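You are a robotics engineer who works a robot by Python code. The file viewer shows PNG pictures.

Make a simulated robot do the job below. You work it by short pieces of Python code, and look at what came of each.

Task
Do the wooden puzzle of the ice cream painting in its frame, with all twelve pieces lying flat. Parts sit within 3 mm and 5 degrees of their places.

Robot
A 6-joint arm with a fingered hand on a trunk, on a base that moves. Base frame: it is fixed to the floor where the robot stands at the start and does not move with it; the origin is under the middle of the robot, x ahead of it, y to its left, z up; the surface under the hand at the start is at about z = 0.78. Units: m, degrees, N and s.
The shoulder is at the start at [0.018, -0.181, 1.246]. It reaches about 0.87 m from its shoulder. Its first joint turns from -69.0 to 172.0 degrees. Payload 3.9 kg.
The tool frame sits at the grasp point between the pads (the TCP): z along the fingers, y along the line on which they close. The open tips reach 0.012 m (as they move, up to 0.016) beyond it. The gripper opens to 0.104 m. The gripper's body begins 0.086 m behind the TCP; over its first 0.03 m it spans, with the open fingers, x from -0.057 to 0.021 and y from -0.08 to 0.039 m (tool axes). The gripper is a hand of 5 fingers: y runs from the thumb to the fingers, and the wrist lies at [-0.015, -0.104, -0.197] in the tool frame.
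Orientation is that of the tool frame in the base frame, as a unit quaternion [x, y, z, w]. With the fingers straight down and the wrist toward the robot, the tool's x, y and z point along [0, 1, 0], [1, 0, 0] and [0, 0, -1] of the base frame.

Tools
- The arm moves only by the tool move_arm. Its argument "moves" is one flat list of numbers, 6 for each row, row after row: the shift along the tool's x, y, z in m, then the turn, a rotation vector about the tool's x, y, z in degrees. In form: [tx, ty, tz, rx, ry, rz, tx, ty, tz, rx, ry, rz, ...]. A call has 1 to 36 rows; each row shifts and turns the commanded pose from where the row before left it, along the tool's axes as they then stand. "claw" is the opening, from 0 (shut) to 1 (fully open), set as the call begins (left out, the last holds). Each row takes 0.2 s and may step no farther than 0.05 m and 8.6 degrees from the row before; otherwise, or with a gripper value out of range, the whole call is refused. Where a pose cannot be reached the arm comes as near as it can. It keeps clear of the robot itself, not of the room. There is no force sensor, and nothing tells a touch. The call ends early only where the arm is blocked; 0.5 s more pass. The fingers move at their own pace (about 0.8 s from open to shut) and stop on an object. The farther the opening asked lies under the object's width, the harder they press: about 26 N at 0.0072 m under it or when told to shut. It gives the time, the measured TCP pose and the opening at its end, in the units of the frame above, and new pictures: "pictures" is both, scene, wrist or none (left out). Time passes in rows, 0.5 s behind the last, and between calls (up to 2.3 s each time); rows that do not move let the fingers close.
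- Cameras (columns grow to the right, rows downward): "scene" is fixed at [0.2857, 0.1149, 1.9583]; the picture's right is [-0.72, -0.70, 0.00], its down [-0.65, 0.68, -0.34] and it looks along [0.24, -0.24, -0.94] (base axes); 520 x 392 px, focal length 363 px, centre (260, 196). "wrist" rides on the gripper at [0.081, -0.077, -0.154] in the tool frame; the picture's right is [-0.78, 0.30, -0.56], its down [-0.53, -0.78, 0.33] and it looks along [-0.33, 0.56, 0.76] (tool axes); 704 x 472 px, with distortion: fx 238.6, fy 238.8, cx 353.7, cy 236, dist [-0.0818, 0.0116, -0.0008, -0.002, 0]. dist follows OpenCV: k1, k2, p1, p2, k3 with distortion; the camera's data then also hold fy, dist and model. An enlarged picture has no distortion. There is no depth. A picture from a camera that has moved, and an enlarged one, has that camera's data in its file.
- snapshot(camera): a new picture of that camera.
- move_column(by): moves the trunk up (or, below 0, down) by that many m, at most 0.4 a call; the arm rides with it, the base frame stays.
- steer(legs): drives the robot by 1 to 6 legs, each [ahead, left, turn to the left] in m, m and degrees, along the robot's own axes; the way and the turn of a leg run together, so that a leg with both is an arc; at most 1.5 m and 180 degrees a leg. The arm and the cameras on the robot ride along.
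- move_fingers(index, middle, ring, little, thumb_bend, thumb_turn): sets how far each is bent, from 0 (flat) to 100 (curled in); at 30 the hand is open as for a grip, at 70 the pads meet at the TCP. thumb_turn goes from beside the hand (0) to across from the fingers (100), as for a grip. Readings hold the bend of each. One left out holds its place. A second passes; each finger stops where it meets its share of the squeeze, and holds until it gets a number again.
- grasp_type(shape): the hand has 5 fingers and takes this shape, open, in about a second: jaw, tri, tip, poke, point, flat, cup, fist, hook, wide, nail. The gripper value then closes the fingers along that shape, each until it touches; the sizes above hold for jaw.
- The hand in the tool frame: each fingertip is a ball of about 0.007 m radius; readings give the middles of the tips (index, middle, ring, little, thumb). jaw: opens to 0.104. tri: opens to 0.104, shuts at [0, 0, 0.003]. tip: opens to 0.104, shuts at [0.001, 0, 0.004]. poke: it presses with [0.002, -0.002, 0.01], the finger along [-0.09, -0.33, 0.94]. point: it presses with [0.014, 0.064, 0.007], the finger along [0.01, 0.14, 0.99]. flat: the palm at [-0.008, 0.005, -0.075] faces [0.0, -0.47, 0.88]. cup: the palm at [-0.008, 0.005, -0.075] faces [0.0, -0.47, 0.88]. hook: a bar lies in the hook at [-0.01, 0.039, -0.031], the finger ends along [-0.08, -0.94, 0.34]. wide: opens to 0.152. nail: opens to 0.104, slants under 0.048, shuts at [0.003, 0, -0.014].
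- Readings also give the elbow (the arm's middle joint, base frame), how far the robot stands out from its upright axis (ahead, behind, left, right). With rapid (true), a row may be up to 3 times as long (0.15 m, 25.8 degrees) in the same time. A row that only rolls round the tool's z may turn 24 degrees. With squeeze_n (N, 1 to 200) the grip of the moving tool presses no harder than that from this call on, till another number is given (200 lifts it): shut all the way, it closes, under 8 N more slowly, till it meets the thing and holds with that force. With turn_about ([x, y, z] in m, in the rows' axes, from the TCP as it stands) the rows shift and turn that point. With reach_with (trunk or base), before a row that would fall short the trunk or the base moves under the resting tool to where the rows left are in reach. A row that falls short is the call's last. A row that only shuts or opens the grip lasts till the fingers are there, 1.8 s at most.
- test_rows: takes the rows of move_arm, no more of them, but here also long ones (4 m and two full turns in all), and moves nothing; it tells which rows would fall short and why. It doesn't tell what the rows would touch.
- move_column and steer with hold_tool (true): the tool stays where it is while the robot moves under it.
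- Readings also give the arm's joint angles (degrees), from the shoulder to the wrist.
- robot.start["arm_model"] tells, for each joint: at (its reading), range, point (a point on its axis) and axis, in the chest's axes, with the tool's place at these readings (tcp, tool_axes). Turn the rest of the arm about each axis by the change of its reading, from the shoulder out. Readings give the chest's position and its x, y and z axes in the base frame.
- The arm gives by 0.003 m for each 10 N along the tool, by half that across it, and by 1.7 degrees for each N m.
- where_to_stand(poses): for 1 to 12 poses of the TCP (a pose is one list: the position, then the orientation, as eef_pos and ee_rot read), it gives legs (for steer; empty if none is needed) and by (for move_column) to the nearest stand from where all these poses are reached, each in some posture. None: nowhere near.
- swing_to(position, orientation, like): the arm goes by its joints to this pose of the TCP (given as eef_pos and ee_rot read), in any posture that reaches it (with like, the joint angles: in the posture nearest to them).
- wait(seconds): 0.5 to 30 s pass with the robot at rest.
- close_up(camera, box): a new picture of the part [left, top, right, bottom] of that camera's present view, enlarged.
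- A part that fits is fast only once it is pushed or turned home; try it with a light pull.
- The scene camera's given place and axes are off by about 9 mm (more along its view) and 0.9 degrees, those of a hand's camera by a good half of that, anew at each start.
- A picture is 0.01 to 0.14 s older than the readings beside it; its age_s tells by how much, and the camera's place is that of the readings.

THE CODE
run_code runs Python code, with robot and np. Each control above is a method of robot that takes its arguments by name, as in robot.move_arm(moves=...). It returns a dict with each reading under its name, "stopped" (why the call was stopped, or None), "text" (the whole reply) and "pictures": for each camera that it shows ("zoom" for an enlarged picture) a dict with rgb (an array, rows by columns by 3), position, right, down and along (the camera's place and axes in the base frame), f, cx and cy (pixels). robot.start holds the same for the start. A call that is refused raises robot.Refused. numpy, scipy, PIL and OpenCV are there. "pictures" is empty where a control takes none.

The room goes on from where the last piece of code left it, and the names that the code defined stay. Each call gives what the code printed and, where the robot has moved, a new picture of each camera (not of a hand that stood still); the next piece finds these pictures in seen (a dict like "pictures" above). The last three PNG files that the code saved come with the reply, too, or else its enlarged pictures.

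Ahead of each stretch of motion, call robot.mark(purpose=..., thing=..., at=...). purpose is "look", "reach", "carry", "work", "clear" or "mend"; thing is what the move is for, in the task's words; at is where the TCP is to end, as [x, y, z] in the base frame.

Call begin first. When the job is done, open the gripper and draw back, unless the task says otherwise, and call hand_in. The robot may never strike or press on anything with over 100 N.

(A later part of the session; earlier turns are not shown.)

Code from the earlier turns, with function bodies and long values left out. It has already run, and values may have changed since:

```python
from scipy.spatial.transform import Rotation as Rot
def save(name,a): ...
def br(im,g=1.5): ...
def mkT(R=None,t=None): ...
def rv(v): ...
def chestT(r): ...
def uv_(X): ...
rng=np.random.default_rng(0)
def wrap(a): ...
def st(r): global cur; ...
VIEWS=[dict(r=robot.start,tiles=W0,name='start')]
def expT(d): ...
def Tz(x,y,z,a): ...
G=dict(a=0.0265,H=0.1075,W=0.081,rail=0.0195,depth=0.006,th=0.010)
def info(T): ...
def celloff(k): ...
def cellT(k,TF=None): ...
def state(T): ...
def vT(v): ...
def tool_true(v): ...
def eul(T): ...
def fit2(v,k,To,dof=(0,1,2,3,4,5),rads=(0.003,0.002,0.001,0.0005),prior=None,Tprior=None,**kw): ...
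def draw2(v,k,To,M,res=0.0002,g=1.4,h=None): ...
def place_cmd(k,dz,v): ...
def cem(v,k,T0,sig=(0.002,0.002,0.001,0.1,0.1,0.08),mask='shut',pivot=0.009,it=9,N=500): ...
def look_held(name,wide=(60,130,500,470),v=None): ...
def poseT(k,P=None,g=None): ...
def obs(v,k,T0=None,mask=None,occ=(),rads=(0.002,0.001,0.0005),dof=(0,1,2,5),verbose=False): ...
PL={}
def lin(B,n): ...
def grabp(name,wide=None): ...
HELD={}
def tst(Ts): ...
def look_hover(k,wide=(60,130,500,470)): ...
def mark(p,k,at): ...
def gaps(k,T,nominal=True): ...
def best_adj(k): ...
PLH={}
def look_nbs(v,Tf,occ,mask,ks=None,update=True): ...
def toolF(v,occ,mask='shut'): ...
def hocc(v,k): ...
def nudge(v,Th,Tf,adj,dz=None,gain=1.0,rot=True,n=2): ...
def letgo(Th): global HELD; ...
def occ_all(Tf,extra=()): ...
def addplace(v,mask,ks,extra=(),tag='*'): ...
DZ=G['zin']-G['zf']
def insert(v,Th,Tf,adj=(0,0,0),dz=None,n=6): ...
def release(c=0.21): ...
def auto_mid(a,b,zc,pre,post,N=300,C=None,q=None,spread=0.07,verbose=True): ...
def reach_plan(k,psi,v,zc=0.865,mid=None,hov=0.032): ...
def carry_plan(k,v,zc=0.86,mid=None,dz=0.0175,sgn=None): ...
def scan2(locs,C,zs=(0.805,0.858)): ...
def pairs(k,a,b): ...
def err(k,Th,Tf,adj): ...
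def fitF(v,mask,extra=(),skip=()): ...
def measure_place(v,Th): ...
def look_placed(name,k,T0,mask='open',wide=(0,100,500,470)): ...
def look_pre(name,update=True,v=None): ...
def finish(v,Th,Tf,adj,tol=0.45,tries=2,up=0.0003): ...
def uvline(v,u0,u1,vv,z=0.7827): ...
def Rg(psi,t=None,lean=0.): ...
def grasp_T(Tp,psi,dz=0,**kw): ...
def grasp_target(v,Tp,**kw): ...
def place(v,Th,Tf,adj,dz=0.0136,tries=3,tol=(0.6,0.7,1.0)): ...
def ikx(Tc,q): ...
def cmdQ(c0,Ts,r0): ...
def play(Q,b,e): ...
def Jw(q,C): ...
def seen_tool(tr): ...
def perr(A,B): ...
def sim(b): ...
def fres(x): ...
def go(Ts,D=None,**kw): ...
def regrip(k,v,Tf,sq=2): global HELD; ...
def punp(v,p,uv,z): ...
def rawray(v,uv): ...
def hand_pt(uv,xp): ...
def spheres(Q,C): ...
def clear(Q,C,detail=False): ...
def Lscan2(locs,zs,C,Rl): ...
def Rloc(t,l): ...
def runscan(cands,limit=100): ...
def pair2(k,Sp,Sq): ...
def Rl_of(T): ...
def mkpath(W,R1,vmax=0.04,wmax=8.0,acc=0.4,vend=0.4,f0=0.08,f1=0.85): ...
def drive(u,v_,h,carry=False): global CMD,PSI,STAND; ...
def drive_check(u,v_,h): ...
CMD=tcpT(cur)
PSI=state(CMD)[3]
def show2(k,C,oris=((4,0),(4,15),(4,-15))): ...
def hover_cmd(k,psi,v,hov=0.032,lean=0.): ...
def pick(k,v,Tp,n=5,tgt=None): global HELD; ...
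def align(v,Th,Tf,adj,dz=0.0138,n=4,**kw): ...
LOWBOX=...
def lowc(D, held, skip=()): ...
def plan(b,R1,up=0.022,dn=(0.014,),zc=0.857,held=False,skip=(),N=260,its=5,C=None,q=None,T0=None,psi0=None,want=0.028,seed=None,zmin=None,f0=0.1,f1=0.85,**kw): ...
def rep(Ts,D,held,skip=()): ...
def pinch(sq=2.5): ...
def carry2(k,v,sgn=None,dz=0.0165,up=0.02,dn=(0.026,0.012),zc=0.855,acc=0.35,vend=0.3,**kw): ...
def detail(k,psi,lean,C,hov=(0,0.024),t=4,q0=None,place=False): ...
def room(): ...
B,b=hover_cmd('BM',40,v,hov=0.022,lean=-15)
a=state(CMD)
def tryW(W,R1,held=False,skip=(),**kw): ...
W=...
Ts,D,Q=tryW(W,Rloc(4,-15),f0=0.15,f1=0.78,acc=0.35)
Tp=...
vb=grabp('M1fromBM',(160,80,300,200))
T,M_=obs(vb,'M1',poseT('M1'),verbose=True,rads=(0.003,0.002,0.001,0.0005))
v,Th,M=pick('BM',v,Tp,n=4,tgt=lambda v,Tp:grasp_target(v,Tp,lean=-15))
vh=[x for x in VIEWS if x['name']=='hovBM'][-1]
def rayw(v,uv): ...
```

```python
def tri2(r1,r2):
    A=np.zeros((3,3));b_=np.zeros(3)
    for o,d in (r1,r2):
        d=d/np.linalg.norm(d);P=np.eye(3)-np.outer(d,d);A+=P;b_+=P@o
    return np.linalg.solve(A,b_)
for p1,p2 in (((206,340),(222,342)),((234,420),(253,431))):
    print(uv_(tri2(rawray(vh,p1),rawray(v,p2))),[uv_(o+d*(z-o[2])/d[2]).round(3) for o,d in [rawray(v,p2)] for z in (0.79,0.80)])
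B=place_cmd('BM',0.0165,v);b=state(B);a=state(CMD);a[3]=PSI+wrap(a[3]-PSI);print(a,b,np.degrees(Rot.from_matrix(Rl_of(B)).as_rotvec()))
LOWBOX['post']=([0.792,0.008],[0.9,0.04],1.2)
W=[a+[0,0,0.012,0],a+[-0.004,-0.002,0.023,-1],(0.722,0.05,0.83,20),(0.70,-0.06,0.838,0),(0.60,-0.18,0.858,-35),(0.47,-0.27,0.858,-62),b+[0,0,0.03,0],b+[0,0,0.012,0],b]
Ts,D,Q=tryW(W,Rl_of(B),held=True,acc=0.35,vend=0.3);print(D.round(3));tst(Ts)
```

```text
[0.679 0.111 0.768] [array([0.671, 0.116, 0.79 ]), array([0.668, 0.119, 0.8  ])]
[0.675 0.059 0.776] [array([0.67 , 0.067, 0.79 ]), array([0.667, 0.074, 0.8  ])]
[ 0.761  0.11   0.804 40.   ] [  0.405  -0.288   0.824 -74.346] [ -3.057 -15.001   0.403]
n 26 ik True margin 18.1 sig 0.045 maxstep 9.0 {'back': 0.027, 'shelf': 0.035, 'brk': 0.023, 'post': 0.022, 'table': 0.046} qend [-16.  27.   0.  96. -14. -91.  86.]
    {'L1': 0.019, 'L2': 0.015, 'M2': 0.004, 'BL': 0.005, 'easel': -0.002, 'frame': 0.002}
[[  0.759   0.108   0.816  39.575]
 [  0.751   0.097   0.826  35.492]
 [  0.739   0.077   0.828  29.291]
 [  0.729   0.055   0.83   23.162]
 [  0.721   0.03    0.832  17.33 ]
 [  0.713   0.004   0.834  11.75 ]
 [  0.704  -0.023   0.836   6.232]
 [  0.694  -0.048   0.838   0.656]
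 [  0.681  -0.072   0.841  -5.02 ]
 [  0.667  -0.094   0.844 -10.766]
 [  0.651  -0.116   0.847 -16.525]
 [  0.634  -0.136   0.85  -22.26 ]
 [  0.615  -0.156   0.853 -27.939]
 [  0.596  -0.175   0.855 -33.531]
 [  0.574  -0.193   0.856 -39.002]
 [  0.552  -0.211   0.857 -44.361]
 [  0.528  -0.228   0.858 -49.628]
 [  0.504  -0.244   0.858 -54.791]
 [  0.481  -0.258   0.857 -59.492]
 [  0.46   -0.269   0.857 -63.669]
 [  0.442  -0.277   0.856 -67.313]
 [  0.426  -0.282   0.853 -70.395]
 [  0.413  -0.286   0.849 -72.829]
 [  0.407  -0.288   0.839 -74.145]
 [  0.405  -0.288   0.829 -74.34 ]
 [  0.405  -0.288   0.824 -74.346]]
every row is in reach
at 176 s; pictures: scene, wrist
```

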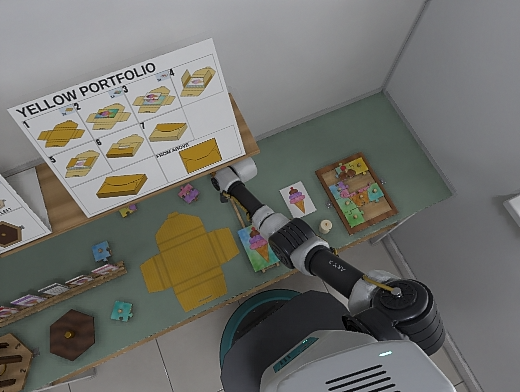

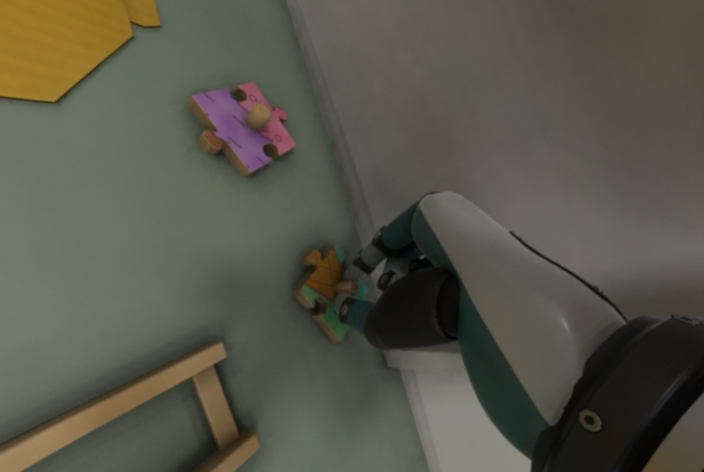

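```python
mark('carry','BM',B[:3,3]-[0,0,0.0132]);go(Ts,D)
v,Th,Tf,adj=look_pre('preBM');print(err('BM',Th,Tf,adj))
```

```text
t 182.4 uvz [ 0.405 -0.288  0.823] psi -74.19 tilt 15.20 w 0.0074 q [-16.3, 27.1, 0.0, 96.5, -14.4, -92.2, 85.5] chest [0.1086, 0.1191, 1.3467] stopped None
   meas-cmd (tool) mm [-0.446 -0.283  0.938] deg [ 0.26   0.062 -0.232]
held [ 403.9  -289.5   812.2    -1.53] tilt [-0.474 -0.151] 116 0.048 sd [0.105 0.119 0.156 0.097 0.093 0.074] 
 slip [ 0.196  0.154 -0.109] [-0.56  -0.32  -0.674] in tool [ 2.798 -0.224 11.959] axis [-14.953   2.444]
   F scores [11383, 8669, 7425, 4901, 4281] frame [ 484.3  -291.3   794.1    -1.04] [-0.021  0.004] 114 0.029 sd [0.748 0.12  0.776]
PIECE in cell: mm [ 0.307  0.336 18.062] deg [-0.454 -0.155 -0.495]
   TR [ 0.37 -0.77  0.07] 63 0.022;   L1 [0.83 0.34 0.38] 163 0.019;   L2 [0.46 0.32 0.69] 166 0.061;   R2 [ 0.16 -0.02  0.18] 157 0.052;   BL [-0.41 -0.48 -0.53] 146 0.046;   M2 [ 0.37 -0.33  0.5 ] 152 0.061;   TM [ 0.05  0.03 -0.37] 83 0.043;
aim [-0.219 -0.402  0.106] gaps there {'F': 0.96, 'M2': 0.61, 'BL': 0.7} now {'F': 1.33, 'M2': 0.58, 'BL': -0.19}
(array([ 0.54 ,  0.696, -0.601]), array([-0.454, -0.155]), np.float64(18.062126760924222))
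at 182 s; pictures: scene, wrist, a.png
```

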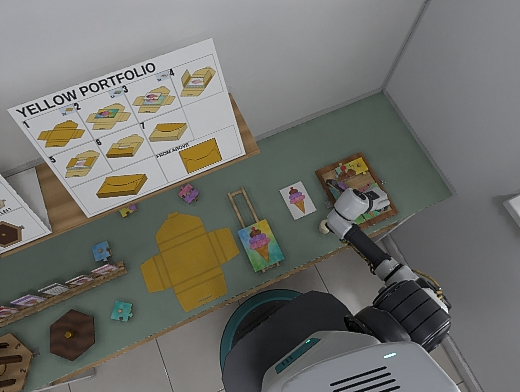

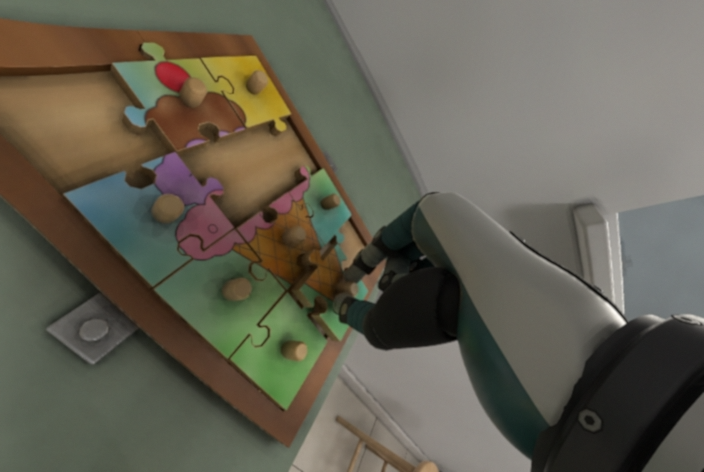

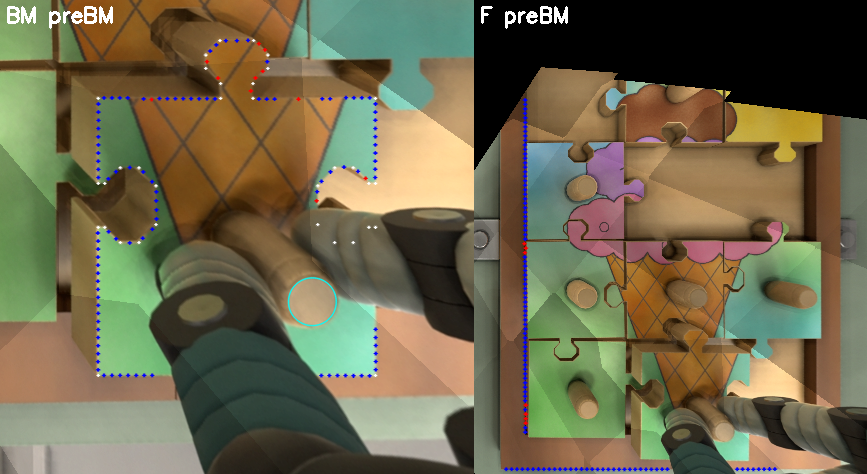

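```python
def setPL(j):
    H=PLH[j][-4:];m=np.average([h[0] for h in H],0,[h[1] for h in H]);PL[j]=mkT(t=celloff(j))@Tz(m[0]/1000,m[1]/1000,G['zin']-G['zf'],m[2])
for j in ('TR','L1','TM'):PLH[j].pop();setPL(j)
PLH['R2']=PLH['R2'][-2:];setPL('R2')
def look_nbs(v,Tf,occ,mask,ks=None,update=True):
    out={};k=HELD.get('k')
    for j in (ks or list(PL)):
        if j not in PL: continue
        T0=Tf@Tz(PL[j][0,3],PL[j][1,3],G['zin']-G['zf'],eul(PL[j])[2])
        T,M,r_,sd=fit2(v,j,T0,dof=(0,1,5),mask=mask,occ=occ,rads=(0.0009,0.0006),prior=np.array([0.001,0.001,1,1,1,0.03]))
        if len(r_)<45:continue
        E=np.linalg.inv(cellT(j,Tf))@T;e=np.array([E[0,3]*1000,E[1,3]*1000,eul(E)[2]]);out[j]=(T,M)
        near=k is None or np.linalg.norm(np.array(celloff(j))-np.array(celloff(k)))<0.085
        print('  ',j+('*' if near else ''),e.round(2),len(r_),np.median(np.abs(r_)).round(3),end=';')
        if update and near and np.median(np.abs(r_))<0.13 and sd.max()<0.3:
            PLH.setdefault(j,[]).append((e,len(r_)));PLH[j]=PLH[j][-3:];setPL(j)
    print();return out
v,Th,Tf,adj,ok=place(v,Th,Tf,adj,dz=0.0136,tries=2,tol=(0.55,0.6,1.0))
print(ok,err('BM',Th,Tf,adj))
```

```text
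ERR [ 0.54   0.696 -0.601] [-0.454 -0.155] 18.06
nudge [-0.526 -0.738 -4.462] 0.6008884648467905
t 183.3 uvz [ 0.404 -0.291  0.819] psi -73.73 tilt 15.31 w 0.0074 q [-16.5, 26.9, 0.0, 95.8, -14.6, -91.1, 85.4] chest [0.1086, 0.1191, 1.3467] stopped None
   meas-cmd (tool) mm [-1.454  1.118  1.118] deg [ 0.35  -0.072 -0.108]
held [ 403.7  -290.5   807.8    -0.99] tilt [-0.426 -0.167] 117 0.041 sd [0.104 0.118 0.154 0.096 0.092 0.073] 
 slip [-0.001 -0.001  0.009] [ 0.004  0.023 -0.008] in tool [ 2.794 -0.224 11.951] axis [-14.933   2.455]
   F scores [13865, 9233, 8793, 8497, 3690] frame [ 485.3  -291.4   794.6    -1.07] [ 0.    -0.016] 164 0.028 sd [0.164 0.058 0.096]
PIECE in cell: mm [-0.956 -0.654 13.176] deg [-0.426 -0.151  0.084]
   TR [-0.06 -0.4   0.15] 59 0.028;   L1 [0.27 0.52 0.46] 163 0.052;   L2* [0.06 0.44 0.75] 166 0.033;   R2* [-0.14  0.32  0.2 ] 155 0.042;   BL* [-0.61 -0.42 -0.48] 148 0.054;   M2* [-0.02 -0.08  0.57] 153 0.063;   TM [-0.48  0.34 -0.29] 74 0.052;
aim [-0.301 -0.384  0.145] gaps there {'F': 0.86, 'M2': 0.66, 'BL': 0.72} now {'F': 0.25, 'M2': 0.07, 'BL': 0.79}
ERR [-0.641 -0.31  -0.061] [-0.426 -0.151] 13.18
nudge [0.655 0.271 0.   ] 0.061010888620962656
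t 183.8 uvz [ 0.404 -0.291  0.819] psi -73.59 tilt 15.35 w 0.0074 q [-16.6, 26.9, 0.0, 95.8, -14.5, -91.1, 85.4] chest [0.1086, 0.1191, 1.3467] stopped None
   meas-cmd (tool) mm [-2.151  1.287  1.211] deg [ 0.108 -0.059 -0.192]
held [ 403.7  -290.6   807.9    -0.99] tilt [-0.452 -0.175] 118 0.048 sd [0.105 0.119 0.156 0.096 0.093 0.074] 
 slip [-0.012 -0.016 -0.022] [-0.013 -0.002  0.011] in tool [ 2.785 -0.213 11.977] axis [-14.931   2.442]
   F scores [15961, 9285, 8839, 3466] frame [ 485.3  -291.4   794.5    -1.05] [-0.027 -0.033] 165 0.027 sd [0.171 0.061 0.098]
PIECE in cell: mm [-0.91  -0.736 13.381] deg [-0.425 -0.142  0.065]
   TR [-0.01 -0.44  0.13] 59 0.026;   L1 [0.38 0.5  0.44] 163 0.043;   L2* [0.14 0.43 0.73] 165 0.022;   R2* [-0.09  0.3   0.19] 155 0.033;   BL* [-0.57 -0.42 -0.48] 148 0.035;   M2* [ 0.05 -0.09  0.55] 155 0.06;   TM [-0.4   0.3  -0.32] 75 0.054;
aim [-0.337 -0.383  0.151] gaps there {'F': 0.82, 'M2': 0.71, 'BL': 0.73} now {'F': 0.31, 'M2': 0.07, 'BL': 0.8}
ERR [-0.56  -0.392 -0.086] [-0.425 -0.142] 13.38
False (array([-0.56 , -0.392, -0.086]), array([-0.425, -0.142]), np.float64(13.381167597156129))
at 184 s; pictures: scene, wrist, a.png
```

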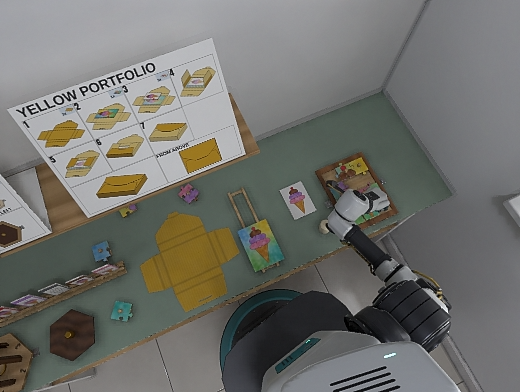

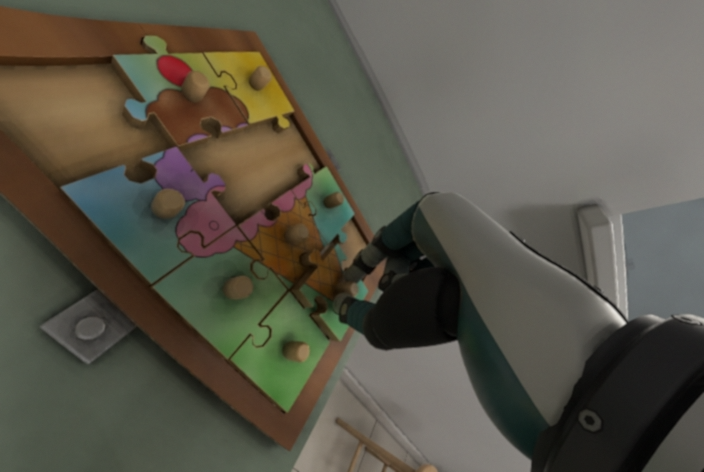

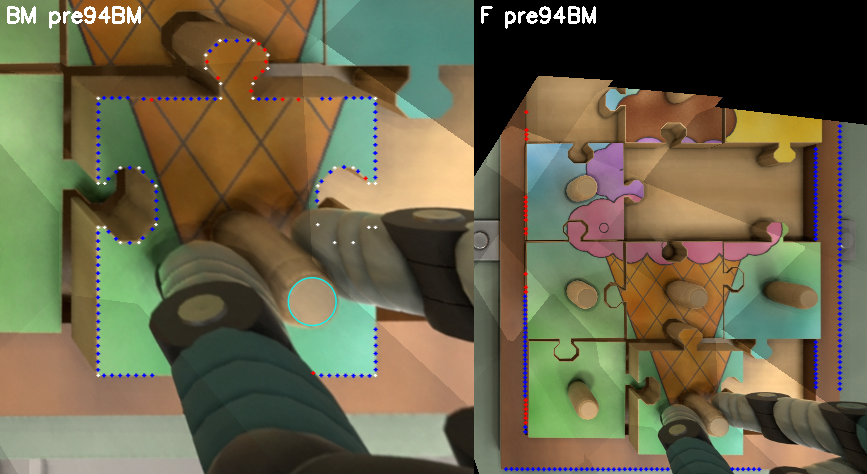

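```python
def insert2(v,Th,Tf,adj,gain=1.0,dz=None,n=5):
    k=HELD['k'];e,tl,z=err(k,Th,Tf,adj);g=1-gain
    return insert(v,Th,Tf,(adj[0]+e[0]*g/1000,adj[1]+e[1]*g/1000,adj[2]),dz=dz,n=n)
insert2(v,Th,Tf,adj,gain=0.4)
v,Th,Tf,adj=look_pre('inBM');print(err('BM',Th,Tf,adj))
```

```text
t 185.1 uvz [ 0.406 -0.289  0.814] psi -73.59 tilt 15.23 w 0.0081 q [-15.7, 26.3, 0.0, 94.1, -15.2, -89.9, 85.3] chest [0.1094, 0.1211, 1.347] stopped None
   meas-cmd (tool) mm [-0.773  0.676 -4.336] deg [ 0.113  0.054 -0.189]
held [ 403.9  -289.5   804.5     1.74] tilt [ 6.688 -9.576] 91 0.039 sd [0.157 0.15  0.13  0.094 0.11  0.117] 
 slip [-1.741 -1.356  1.566] [ 7.186 -9.321  2.603] in tool [ 0.39   0.628 11.038] axis [-24.926   6.969]
   F scores [8436, 3980, 3765, 2978, 2817] frame [ 483.6  -290.4   793.9    -0.89] [-0.21  -0.102] 176 0.027 sd [0.119 0.039 0.08 ]
PIECE in cell: mm [ 0.968 -0.421 10.741] deg [ 6.905 -9.483  2.595]
   TR [ 0.49 -0.65 -0.12] 59 0.022;   L1 [1.27 0.38 0.46] 136 0.057;   L2* [0.87 0.47 0.69] 166 0.126;   R2* [-0.53  0.52 -0.69] 82 0.037;   BL* [-0.56 -0.35 -0.21] 143 0.071;   M2* [0.39 0.55 0.89] 95 0.101;   TM [ 0.36 -0.04 -0.59] 75 0.067;
aim [-0.323 -0.325  0.249] gaps there {'F': 0.79, 'M2': 0.77, 'BL': 0.74} now {'F': 2.26, 'M2': -2.2, 'BL': -1.06}
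(array([2.126, 0.577, 2.347]), array([ 6.905, -9.483]), np.float64(10.741298957801959))
at 185 s; pictures: scene, wrist, a.png
```

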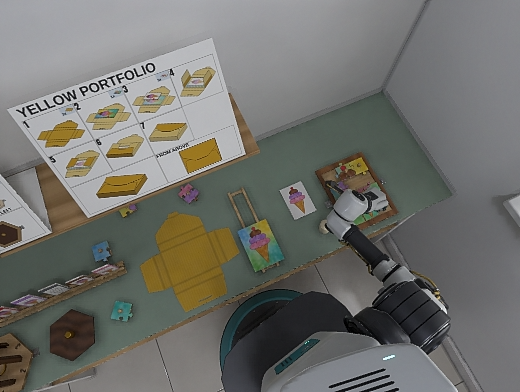

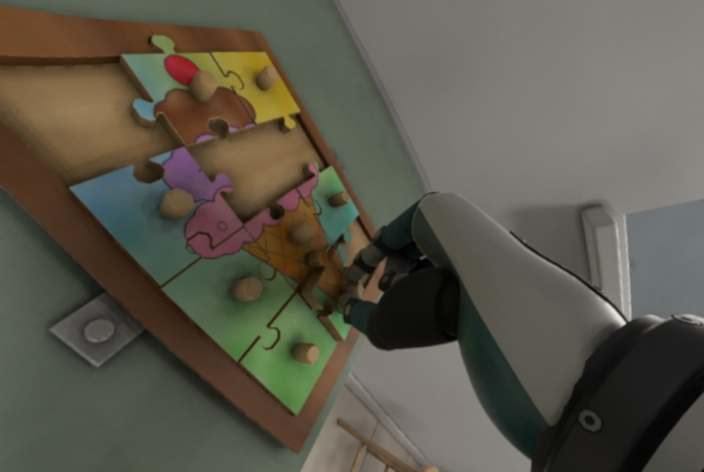

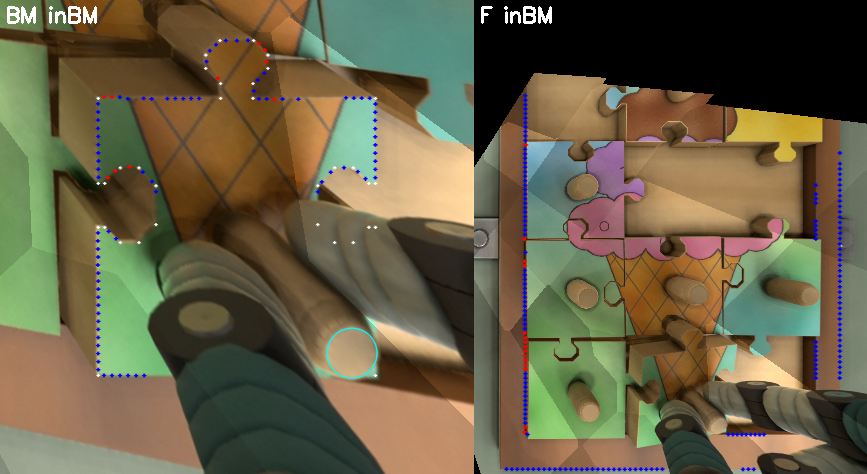

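```python
for j in ('L2','R2','BL','M2'):
    if j!='L2' or True:
        print(j,PLH[j][-1][0]);PLH[j].pop();setPL(j)
mark('mend','BM',CMD[:3,3]+[0,0,0.015])
B=CMD.copy();B[2,3]+=0.015;go(lin(B,3))
def look_pre(name,update=True,v=None,wide=(0,20,500,470)):
    k=HELD['k'];v,Th,M=look_held(name,wide=wide,v=v);Tf,Mf,E=measure_place(v,Th)
    N=look_nbs(v,Tf,[(k,Th)]+[(j,Tf@PL[j]) for j in PL],'shut',update=update);adj=best_adj(k)
    print('aim',np.array(adj)*[1000,1000,1],'gaps there',gaps(k,mkT(t=celloff(k))@Tz(adj[0],adj[1],0,adj[2]),False),'now',gaps(k,np.linalg.inv(Tf)@Th@mkT(t=[0,0,-G['th']]),False))
    im=draw2(v,'F',Tf,Mf,0.00056);save('a.png',np.concatenate([draw2(v,k,Th,M,0.00019)[:474],im[:474]],1));HELD['Tc']=np.linalg.inv(vT(v))@Th
    v['Tf']=Tf;v['Th']=Th
    return v,Th,Tf,adj
v,Th,Tf,adj=look_pre('upBM',update=False);print(err('BM',Th,Tf,adj));save('b.png',v['tiles'][0]['rgb']);print(cur['bend'],cur['fingertips'])
```

```text
L2 [0.869 0.473 0.691]
R2 [-0.533  0.522 -0.695]
BL [-0.559 -0.35  -0.207]
M2 [0.389 0.554 0.891]
t 186.1 uvz [ 0.406 -0.292  0.825] psi -73.60 tilt 15.44 w 0.0045 q [-16.5, 27.3, 0.0, 96.6, -14.1, -91.9, 85.3] chest [0.11, 0.1193, 1.3467] stopped None
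   meas-cmd (tool) mm [-0.816  2.777 -0.579] deg [ 0.216 -0.178 -0.209]
held [ 403.1  -291.6   814.4     3.54] tilt [16.892 -7.549] 26 0.162 sd [0.561 0.801 0.504 0.214 0.391 0.261] 
 slip [-1.04   1.213  0.687] [10.585  2.06   1.723] in tool [-0.604 -0.72  10.569] axis [-24.331  17.474]
   F scores [14722, 7542, 6776, 6244, 6129] frame [ 486.   -292.4   794.     -1.08] [-0.129  0.015] 228 0.022 sd [0.036 0.05  0.022]
PIECE in cell: mm [-2.204 -0.802 20.375] deg [17.02  -7.574  4.61 ]
   TR [-0.18 -0.45  0.03] 145 0.068;   L1 [0.54 0.5  0.49] 163 0.043;   L2* [0.28 0.48 0.75] 166 0.033;   R2* [-0.83  0.58 -0.74] 86 0.038;   BL* [ 0.22 -0.32  0.25] 147 0.014;   M2* [ 0.51 -0.16 -0.23] 82 0.17;   TM [-0.45  0.23 -0.38] 170 0.035;
aim [-0.382 -0.367  0.197] gaps there {'F': 0.75, 'M2': 0.78, 'BL': 0.74} now {'F': -2.81, 'M2': -3.41, 'BL': -2.66}
(array([-1.283,  1.159,  4.413]), array([17.02 , -7.574]), np.float64(20.37520704942597))
[70.0, 95.0, 97.0, 98.0, 68.0, 100.0] [[0.0007, 0.0069, 0.0029], [-0.0083, -0.0035, -0.0501], [-0.0253, -0.0067, -0.0583], [-0.0361, -0.0081, -0.0638], [0.0007, -0.0067, 0.0025]]
at 186 s; pictures: scene, wrist, a.png, b.png
```

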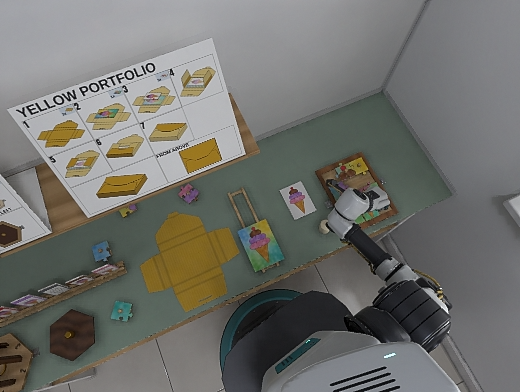

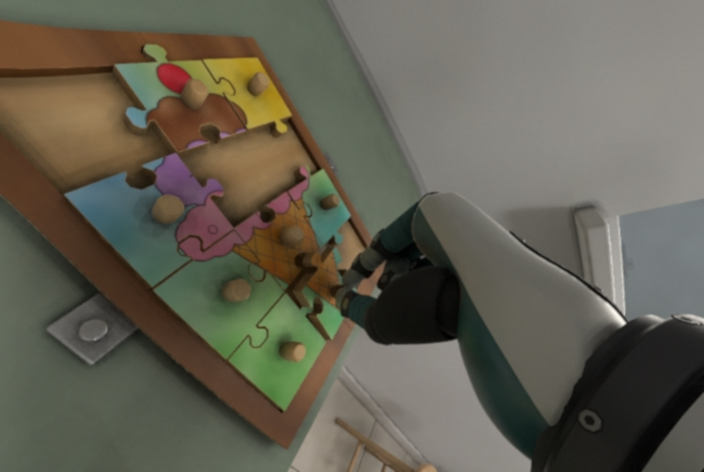

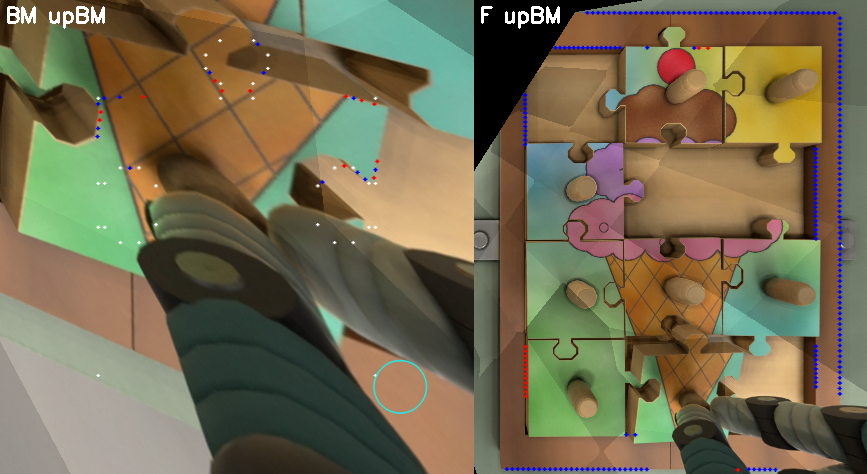

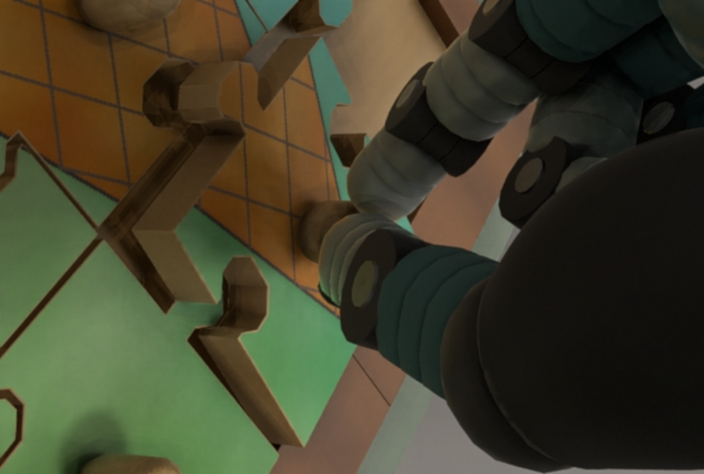

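```python
HELD={}
T0=cellT('BM',Tf)@mkT(rv([np.radians(8),0,0]),[0,0,0.0077])
best_=[]
for i in range(3):
    T1=cem(v,'BM',T0,sig=(0.0015,0.0015,0.002,0.06,0.06,0.05),pivot=0.0)
    T,M,r_,sd=fit2(v,'BM',T1,mask='shut',prior=np.array([0.004,0.004,0.004,0.2,0.2,0.2]),rads=(0.001,0.0007,0.0005));E=np.linalg.inv(cellT('BM',Tf))@T
    print(E[:3,3]*1000,eul(E),len(r_),np.median(np.abs(r_)).round(3),sd);best_.append(((np.abs(r_)<0.15).sum(),T,M))
_,Tb,M=max(best_,key=lambda x:x[0])
ims=[draw2(v,'BM',Tb,M,0.00019)]
for j in ('M2','R2','BL'):
    T1=cem(v,j,Tf@PL[j],sig=(0.0007,0.0007,0.0005,0.005,0.005,0.015),it=6) if False else Tf@PL[j]
    occ=[('BM',Tb)]+[(i,Tf@PL[i]) for i in PL]
    T,M_,r_,sd=fit2(v,j,T1,dof=(0,1,5),mask='shut',occ=occ,rads=(0.0015,0.001,0.0006),prior=np.array([0.002,0.002,1,1,1,0.05]));E=np.linalg.inv(cellT(j,Tf))@T
    print(j,E[:3,3]*1000,eul(E),len(r_),np.median(np.abs(r_)).round(3));ims.append(draw2(v,j,T,M_,0.00019))
save('a.png',np.concatenate([np.concatenate(ims[:2],1),np.concatenate(ims[2:],1)],0))
```

```text
[-2.108 -2.815  8.897] [  2.868 -10.37    0.057] 104 0.032 [0.153 0.14  0.142 0.104 0.11  0.106]
[-2.107 -2.814  8.899] [  2.868 -10.371   0.057] 104 0.032 [0.153 0.14  0.142 0.104 0.11  0.106]
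[-2.109 -2.816  8.896] [  2.867 -10.369   0.056] 104 0.032 [0.153 0.14  0.142 0.104 0.11  0.106]
M2 [0.468 0.717 3.32 ] [0.    0.    0.855] 95 0.083
R2 [1.498 0.567 3.32 ] [ 0.     0.    -0.682] 158 0.044
BL [ 0.215 -0.319  3.32 ] [0.    0.    0.255] 146 0.014
at 186 s; pictures: a.png
```

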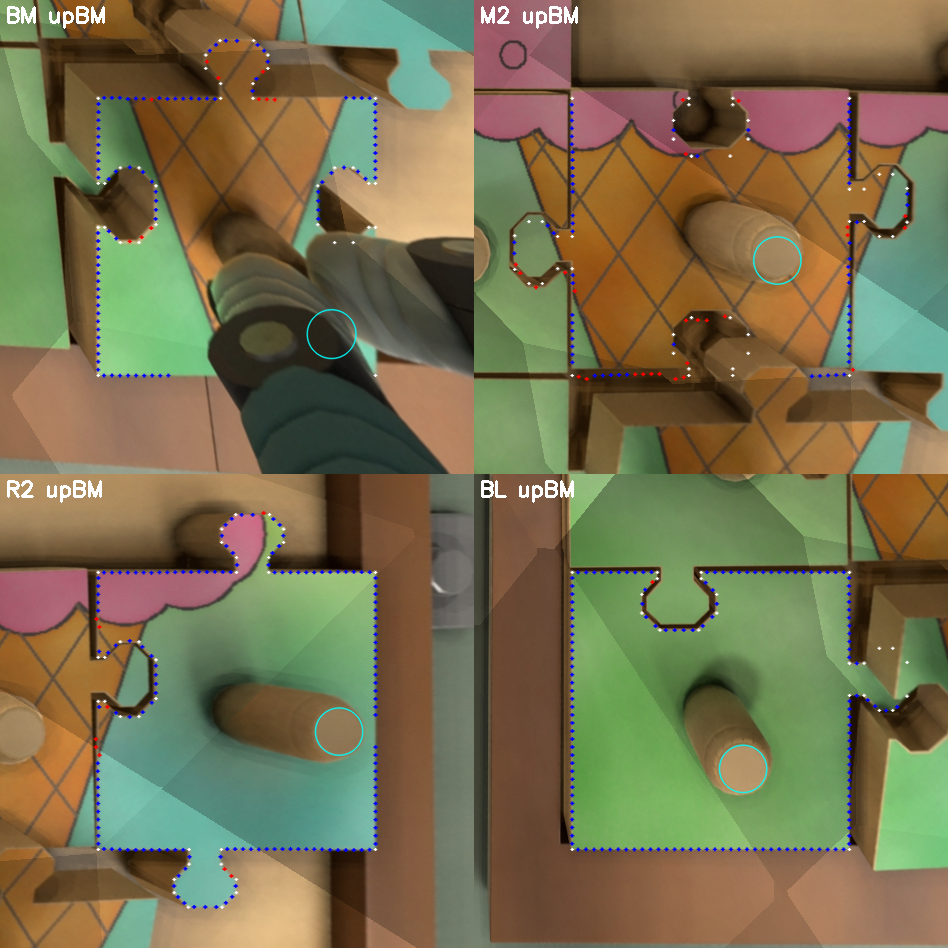

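```python
ims=[];FREE={'BM':Tb}
for j in ('M2','R2','BL','L2'):
    occ=[('BM',Tb)]+[(i,FREE.get(i,Tf@PL[i])) for i in PL];res=[]
    for t in range(14):
        d=rng.standard_normal(6)*[0.001,0.001,0.001,0.03,0.03,0.02]*(t>0);d[2]=abs(d[2])
        T,M_,r_,sd=fit2(v,j,Tf@PL[j]@expT(d),mask='shut',occ=occ,rads=(0.0015,0.001,0.0006),prior=np.array([0.003,0.003,0.003,0.1,0.1,0.1]))
        res.append(((np.abs(r_)<0.12).sum(),T,M_,r_,sd))
    res.sort(key=lambda x:-x[0]);n_,T,M_,r_,sd=res[0];E=np.linalg.inv(cellT(j,Tf))@T;FREE[j]=T
    print(j,[int(x[0]) for x in res[:5]],E[:3,3]*1000,eul(E),len(r_),np.median(np.abs(r_)).round(3),sd);ims.append(draw2(v,j,T,M_,0.00019))
save('a.png',np.concatenate([np.concatenate(ims[:2],1),np.concatenate(ims[2:],1)],0))
z=robot.close_up(camera='wrist',box=[210,160,400,290])['pictures']['zoom'];save('b.png',br(z['rgb'],1.5))
z=robot.close_up(camera='wrist',box=[240,230,400,350])['pictures']['zoom'];save('c.png',br(z['rgb'],1.5))
```

```text
M2 [123, 96, 86, 73, 55] [1.886 0.792 3.414] [ 0.032 -0.195  1.035] 153 0.055 [0.041 0.115 0.168 0.12  0.156 0.077]
R2 [140, 139, 139, 139, 139] [1.511 0.657 3.393] [-0.04  -0.06  -0.633] 158 0.043 [0.038 0.147 0.136 0.074 0.1   0.09 ]
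BL [142, 142, 142, 142, 142] [ 0.181 -0.336  3.264] [-0.031 -0.002  0.266] 146 0.011 [0.099 0.056 0.17  0.15  0.126 0.074]
L2 [151, 150, 148, 132, 131] [0.25  0.423 3.111] [-0.073  0.196  0.71 ] 166 0.027 [0.037 0.051 0.163 0.215 0.229 0.075]
at 186 s; pictures: a.png, b.png, c.png
```

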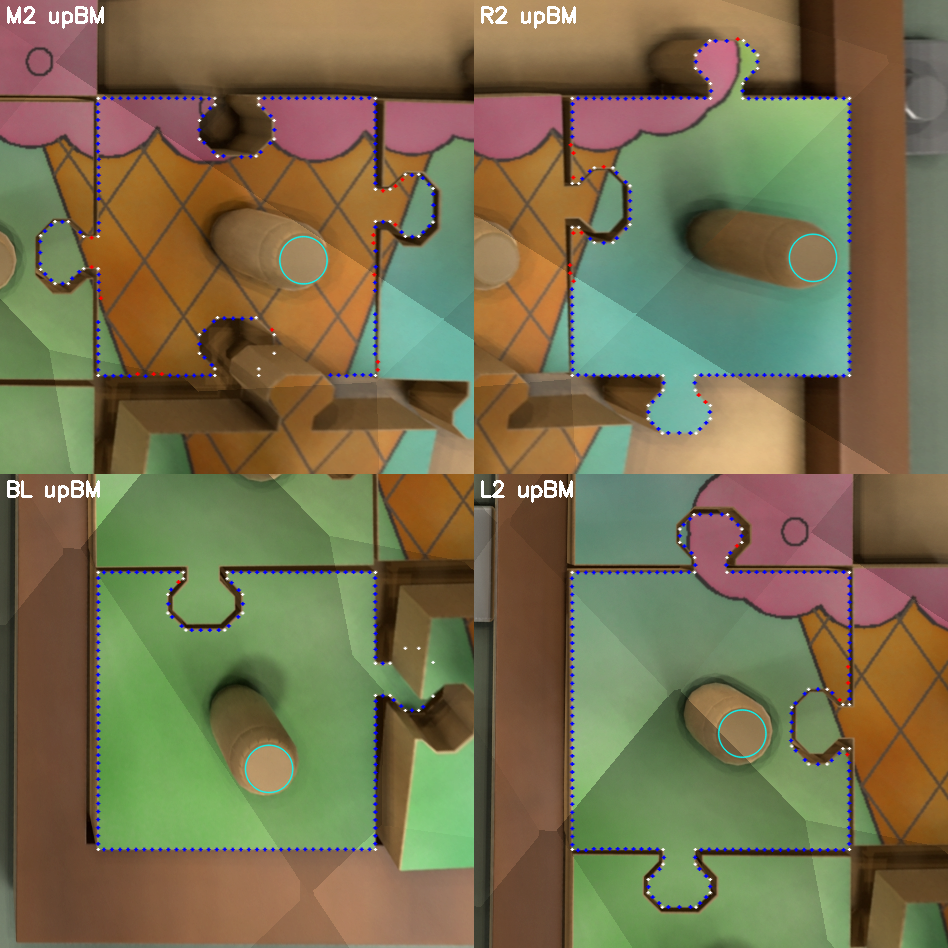

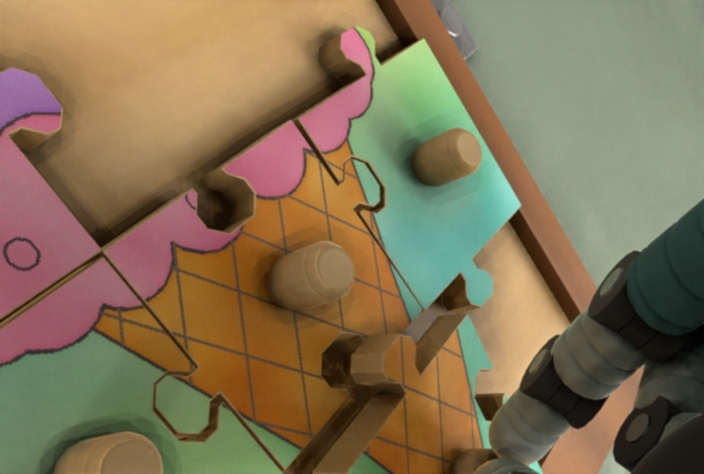

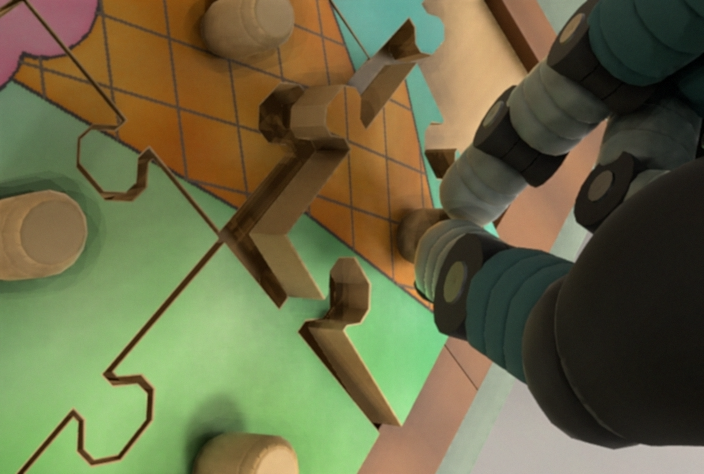

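```python
def flatfit(v,j,T0,Tf,mask,occ):
    E=np.linalg.inv(cellT(j,Tf))@T0
    T,M_,r_,sd=fit2(v,j,cellT(j,Tf)@Tz(E[0,3],E[1,3],DZ,eul(E)[2]),dof=(0,1,5),mask=mask,occ=occ,rads=(0.0008,0.0005));E=np.linalg.inv(cellT(j,Tf))@T
    e=np.array([E[0,3]*1000,E[1,3]*1000,eul(E)[2]]);PLH[j]=[(e,len(r_))];setPL(j);print(j,e.round(2),len(r_),np.median(np.abs(r_)).round(3));return T
occ=[(i,FREE[i]) for i in FREE]
for j in ('M2','R2','BL','L2'):flatfit(v,j,FREE[j],Tf,'shut',occ)
BMrel=np.linalg.inv(Tf)@Tb
def cmd_for(v,Td): return CMD@np.linalg.inv(tool_true(v))@Td
TM2=Tf@PL['M2'];B=cmd_for(v,grasp_T(TM2,-74,0.0003));b=state(B);a=state(CMD);print(a,b)
W=[a+[0,0,0.012,0],a+[0.004,0,0.02,0],(b[0]-0.004,b[1],0.845,b[3]),b+[0,0,0.018,0],b]
Ts,D,Q=tryW(W,Rl_of(B),acc=0.3,vend=0.3,vmax=0.025,f0=0.1,f1=0.65);print(D.round(4))
if tst(Ts):
    mark('mend','M2',B[:3,3]);go(Ts,D,claw=0.22)
    v=grabp('reM2',(0,20,500,470));occ=[('BM',poseT('F')@BMrel)]
    Tf,Mf,rf,sdf=fitF(v,'open',occ);print(info(Tf),sdf)
    N=look_nbs(v,Tf,[('BM',Tf@BMrel)]+[(j,Tf@PL[j]) for j in PL],'open',update=False)
    X=np.linalg.inv(tool_true(v))@N['M2'][0];print('knob in tool',(X@[0,0,0.0095,1])[:3]*1000)
    save('a.png',draw2(v,'F',Tf,Mf,0.0004));save('b.png',v['tiles'][0]['rgb'])
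```

```text
M2 [1.87 0.73 0.96] 154 0.063
R2 [ 1.5   0.57 -0.68] 159 0.041
BL [ 0.21 -0.32  0.26] 146 0.015
L2 [0.27 0.49 0.74] 166 0.033
[  0.406  -0.289   0.824 -73.745] [  0.46   -0.29    0.811 -74.013]
n 9 ik True margin 22.2 sig 0.081 maxstep 4.3 {'table': 0.051} qend [-15.  28.   0.  92. -15. -76.  95.]
    {'L2': 0.014, 'M2': -0.015, 'R2': 0.015, 'BL': 0.013, 'frame': 0.001}
[[  0.406  -0.289   0.831 -73.746]
 [  0.415  -0.289   0.842 -73.78 ]
 [  0.431  -0.289   0.844 -73.868]
 [  0.446  -0.29    0.842 -73.947]
 [  0.456  -0.29    0.836 -73.997]
 [  0.459  -0.29    0.827 -74.01 ]
 [  0.46   -0.29    0.819 -74.012]
 [  0.46   -0.29    0.814 -74.013]
 [  0.46   -0.29    0.811 -74.013]]
every row is in reach
t 188.4 uvz [ 0.46  -0.291  0.809] psi -73.93 tilt 3.79 w 0.0266 q [-15.5, 27.9, 0.0, 92.3, -14.7, -76.6, 95.3] chest [0.11, 0.1192, 1.3467] stopped None
   meas-cmd (tool) mm [-0.68   1.002  1.673] deg [ 0.287 -0.237 -0.08 ]
   F scores [18542, 10114, 9140, 7428, 6920] [ 484.6 -292.1  794.7   -1.1] [0.045 0.026 0.021 0.021 0.029 0.014]
   TR* [-0.17 -0.5   0.1 ] 148 0.086;   L1* [0.46 0.43 0.53] 163 0.033;   L2* [0.19 0.39 0.79] 153 0.026;   R2* [ 1.46  0.55 -0.64] 77 0.023;   BL* [ 0.15 -0.42  0.32] 141 0.031;   M2* [1.77 0.69 0.99] 103 0.055;   TM* [-0.45  0.17 -0.35] 169 0.054;
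knob in tool [ 0.014 -0.661  3.612]
at 188 s; pictures: scene, wrist, a.png, b.png
```

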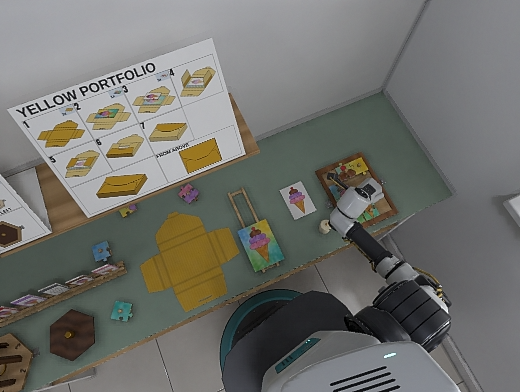

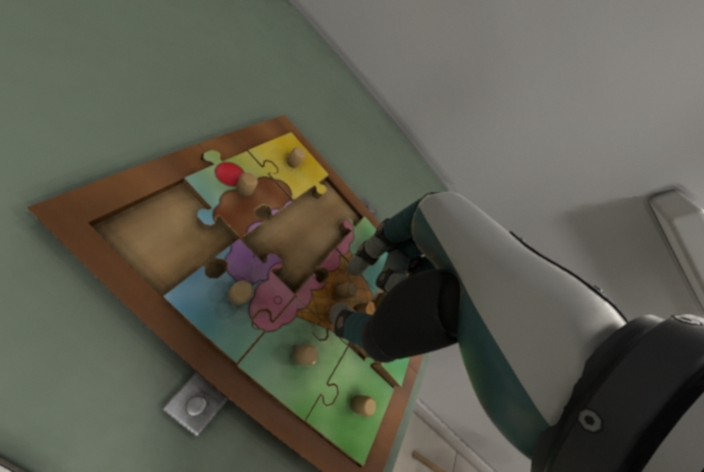

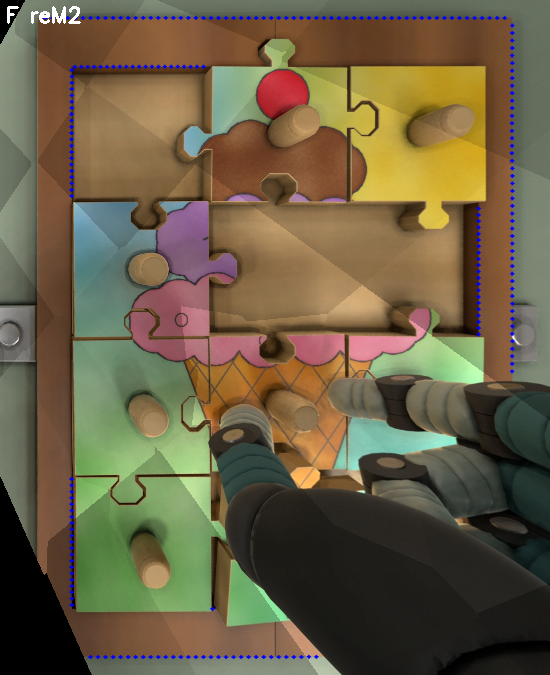

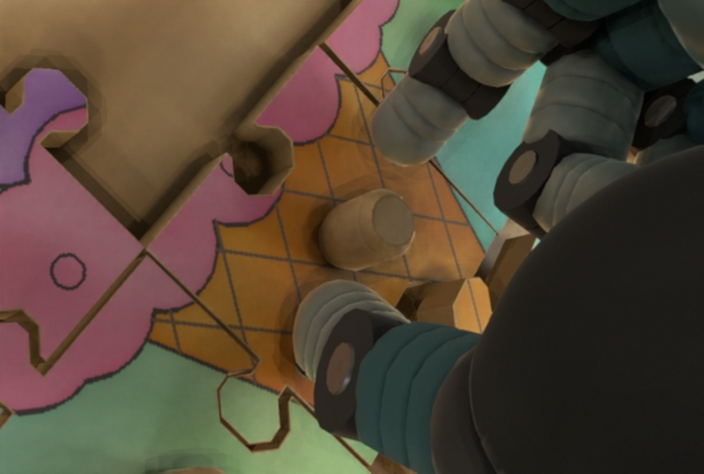

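```python
k='M2';T=N['M2'][0];pinch(2.5);HELD=dict(k=k,Tc=np.linalg.inv(vT(v))@T);PLM2=PL.pop(k)
_occ_extra=lambda:[('BM',poseT('F')@BMrel)]
v,Th,Tf,adj=look_pre('re1M2',update=False)
nudge(v,Th,Tf,(-0.0007,0.0001,0.),dz=DZ+0.0002,n=3)
v,Th,Tf,adj=look_pre('re2M2',update=False);print(err('M2',Th,Tf,(0,0,0)))
```

```text
t 190.0 uvz [ 0.46  -0.291  0.81 ] psi -73.93 tilt 3.79 w 0.0063 q [-15.5, 27.9, 0.0, 92.4, -14.7, -76.7, 95.3] chest [0.11, 0.1193, 1.3467] stopped None
[65.0, 95.0, 97.0, 98.0, 68.0, 100.0] [  1.2  11.4   3.7   0.5 -12.4   2.4]
held [ 459.7  -291.6   798.2    -0.27] tilt [ 0.194 -0.336] 119 0.042 sd [0.056 0.099 0.167 0.128 0.135 0.071] 
 slip [ 0.178 -0.609 -0.384] [ 0.188 -0.336 -0.156] in tool [-0.011 -0.692 13.516] axis [-0.221  3.94 ]
   F scores [16899, 9193, 8383, 6810, 6767] frame [ 484.7 -292.2  794.7   -1.1] [0.024 0.015] 228 0.019 sd [0.045 0.026 0.021]
PIECE in cell: mm [1.898 0.056 3.446] deg [ 0.17  -0.351  0.828]
   TR [-0.18 -0.51  0.11] 148 0.085;   L1* [0.49 0.41 0.62] 163 0.031;   L2* [0.28 0.34 0.91] 165 0.029;   R2* [ 1.53  0.18 -0.05] 75 0.021;   BL* [ 0.15 -0.41  0.33] 147 0.037;   TM [-0.46  0.17 -0.36] 169 0.051;
aim [0.737 0.335 0.541] gaps there {'F': 43.72, 'L2': 0.9, 'R2': 0.29} now {'F': 43.97, 'L2': 0.12, 'R2': -0.06}
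nudge [-2.598  0.044  0.074] -0.8279327542454133
t 191.1 uvz [ 0.456 -0.291  0.811] psi -74.97 tilt 3.78 w 0.0061 q [-15.7, 27.8, 0.0, 92.6, -14.6, -77.4, 96.2] chest [0.1101, 0.1192, 1.3467] stopped None
   meas-cmd (tool) mm [-1.782  1.038  0.344] deg [0.3   0.012 0.132]
held [ 457.1  -291.1   798.4    -0.45] tilt [-0.037  0.03 ] 116 0.046 sd [0.059 0.11  0.189 0.139 0.147 0.076] 
 slip [-0.088 -0.166  0.108] [-0.308  0.377  0.739] in tool [-0.143 -0.55  13.418] axis [0.225 3.744]
   F scores [15112, 8535, 8408, 8120, 7823] frame [ 484.6  -291.6   795.     -0.99] [-0.001  0.057] 234 0.019 sd [0.044 0.026 0.021]
PIECE in cell: mm [-0.684 -0.036  3.378] deg [-0.037 -0.027  0.546]
   TR [-0.18 -0.49  0.13] 148 0.094;   L1* [0.51 0.41 0.59] 163 0.036;   L2* [-0.31  0.23  0.2 ] 161 0.027;   R2* [0.88 0.09 0.85] 79 0.035;   BL* [ 0.16 -0.42  0.32] 147 0.034;   TM [-0.45  0.17 -0.36] 169 0.052;
aim [0.737 0.335 0.541] gaps there {'F': 43.72, 'L2': 0.9, 'R2': 0.29} now {'F': 44.04, 'L2': -0.46, 'R2': -1.13}
(array([-0.682, -0.04 ,  0.546]), array([-0.037, -0.027]), np.float64(3.3776618902933153))
at 191 s; pictures: scene, wrist, a.png
```

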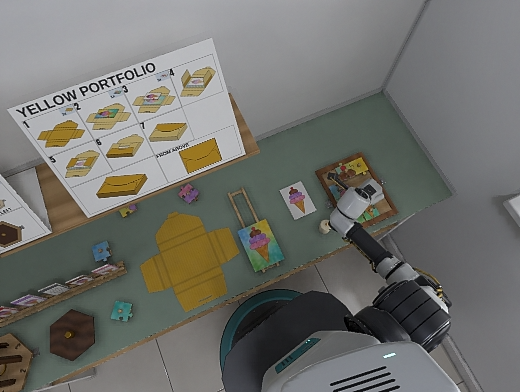

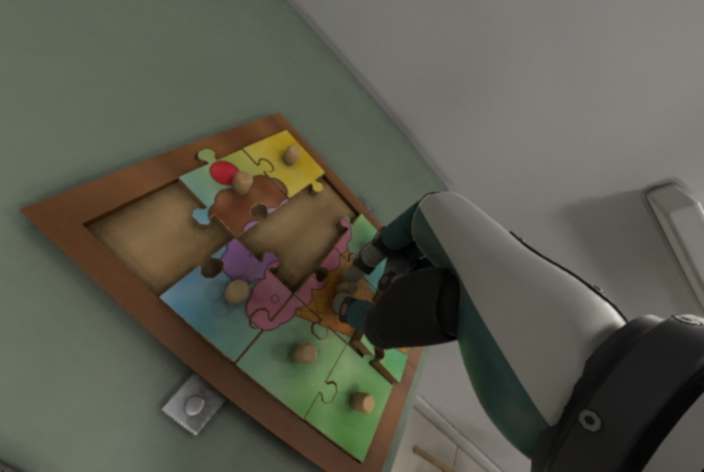

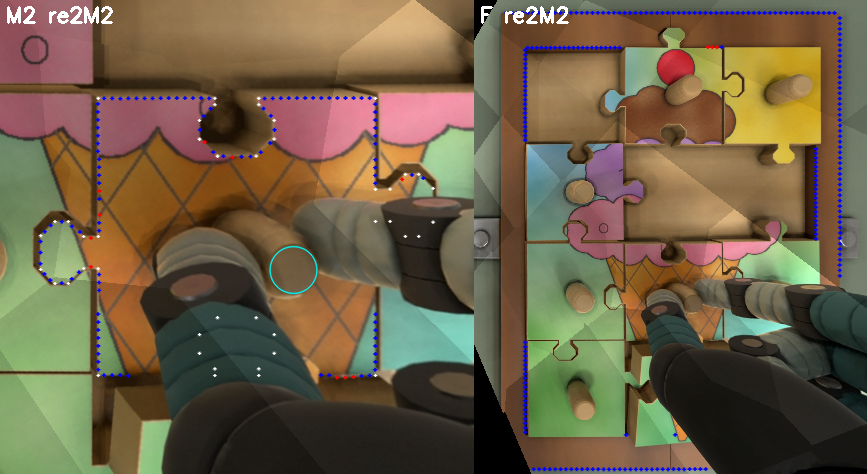

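```python
nudge(v,Th,Tf,(0.00005,0.0,0.2),dz=None,n=2,rot=False)
v,Th,Tf,adj=look_pre('re3M2',update=False);e,tl,z=err('M2',Th,Tf,(0,0,0));print(e,tl,z)
```

```text
nudge [0.734 0.036 0.   ] -0.3464370087935514
t 191.8 uvz [ 0.458 -0.291  0.811] psi -74.97 tilt 3.78 w 0.0062 q [-15.5, 27.9, 0.0, 92.4, -14.5, -77.3, 96.1] chest [0.1099, 0.1195, 1.3467] stopped None
   meas-cmd (tool) mm [-0.436  1.382  0.071] deg [0.3   0.012 0.132]
held [ 456.8  -292.2   798.3    -0.28] tilt [-0.01  -0.169] 118 0.035 sd [0.058 0.101 0.174 0.13  0.142 0.074] 
 slip [-0.282  0.056  0.058] [ 0.055 -0.176  0.303] in tool [-0.399 -0.675 13.351] axis [0.04  3.751]
   F scores [16530, 8411, 8195, 8182, 7858] frame [ 483.9  -292.4   795.     -1.13] [-0.057  0.03 ] 283 0.014 sd [0.042 0.018 0.019]
PIECE in cell: mm [-0.192 -0.378  3.261] deg [ 0.047 -0.2    0.849]
   TR [-0.18 -0.49  0.14] 148 0.092;   L1* [0.5  0.42 0.6 ] 163 0.03;   L2* [-0.31  0.25  0.19] 165 0.02;   R2* [0.87 0.05 0.92] 76 0.016;   BL* [ 0.16 -0.41  0.32] 147 0.036;   TM [-0.45  0.18 -0.37] 169 0.051;
aim [0.737 0.335 0.541] gaps there {'F': 43.72, 'L2': 0.9, 'R2': 0.29} now {'F': 43.73, 'L2': -0.37, 'R2': -0.51}
[-0.174 -0.374  0.849] [ 0.047 -0.2  ] 3.2613914436422364
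at 192 s; pictures: scene, wrist, a.png
```

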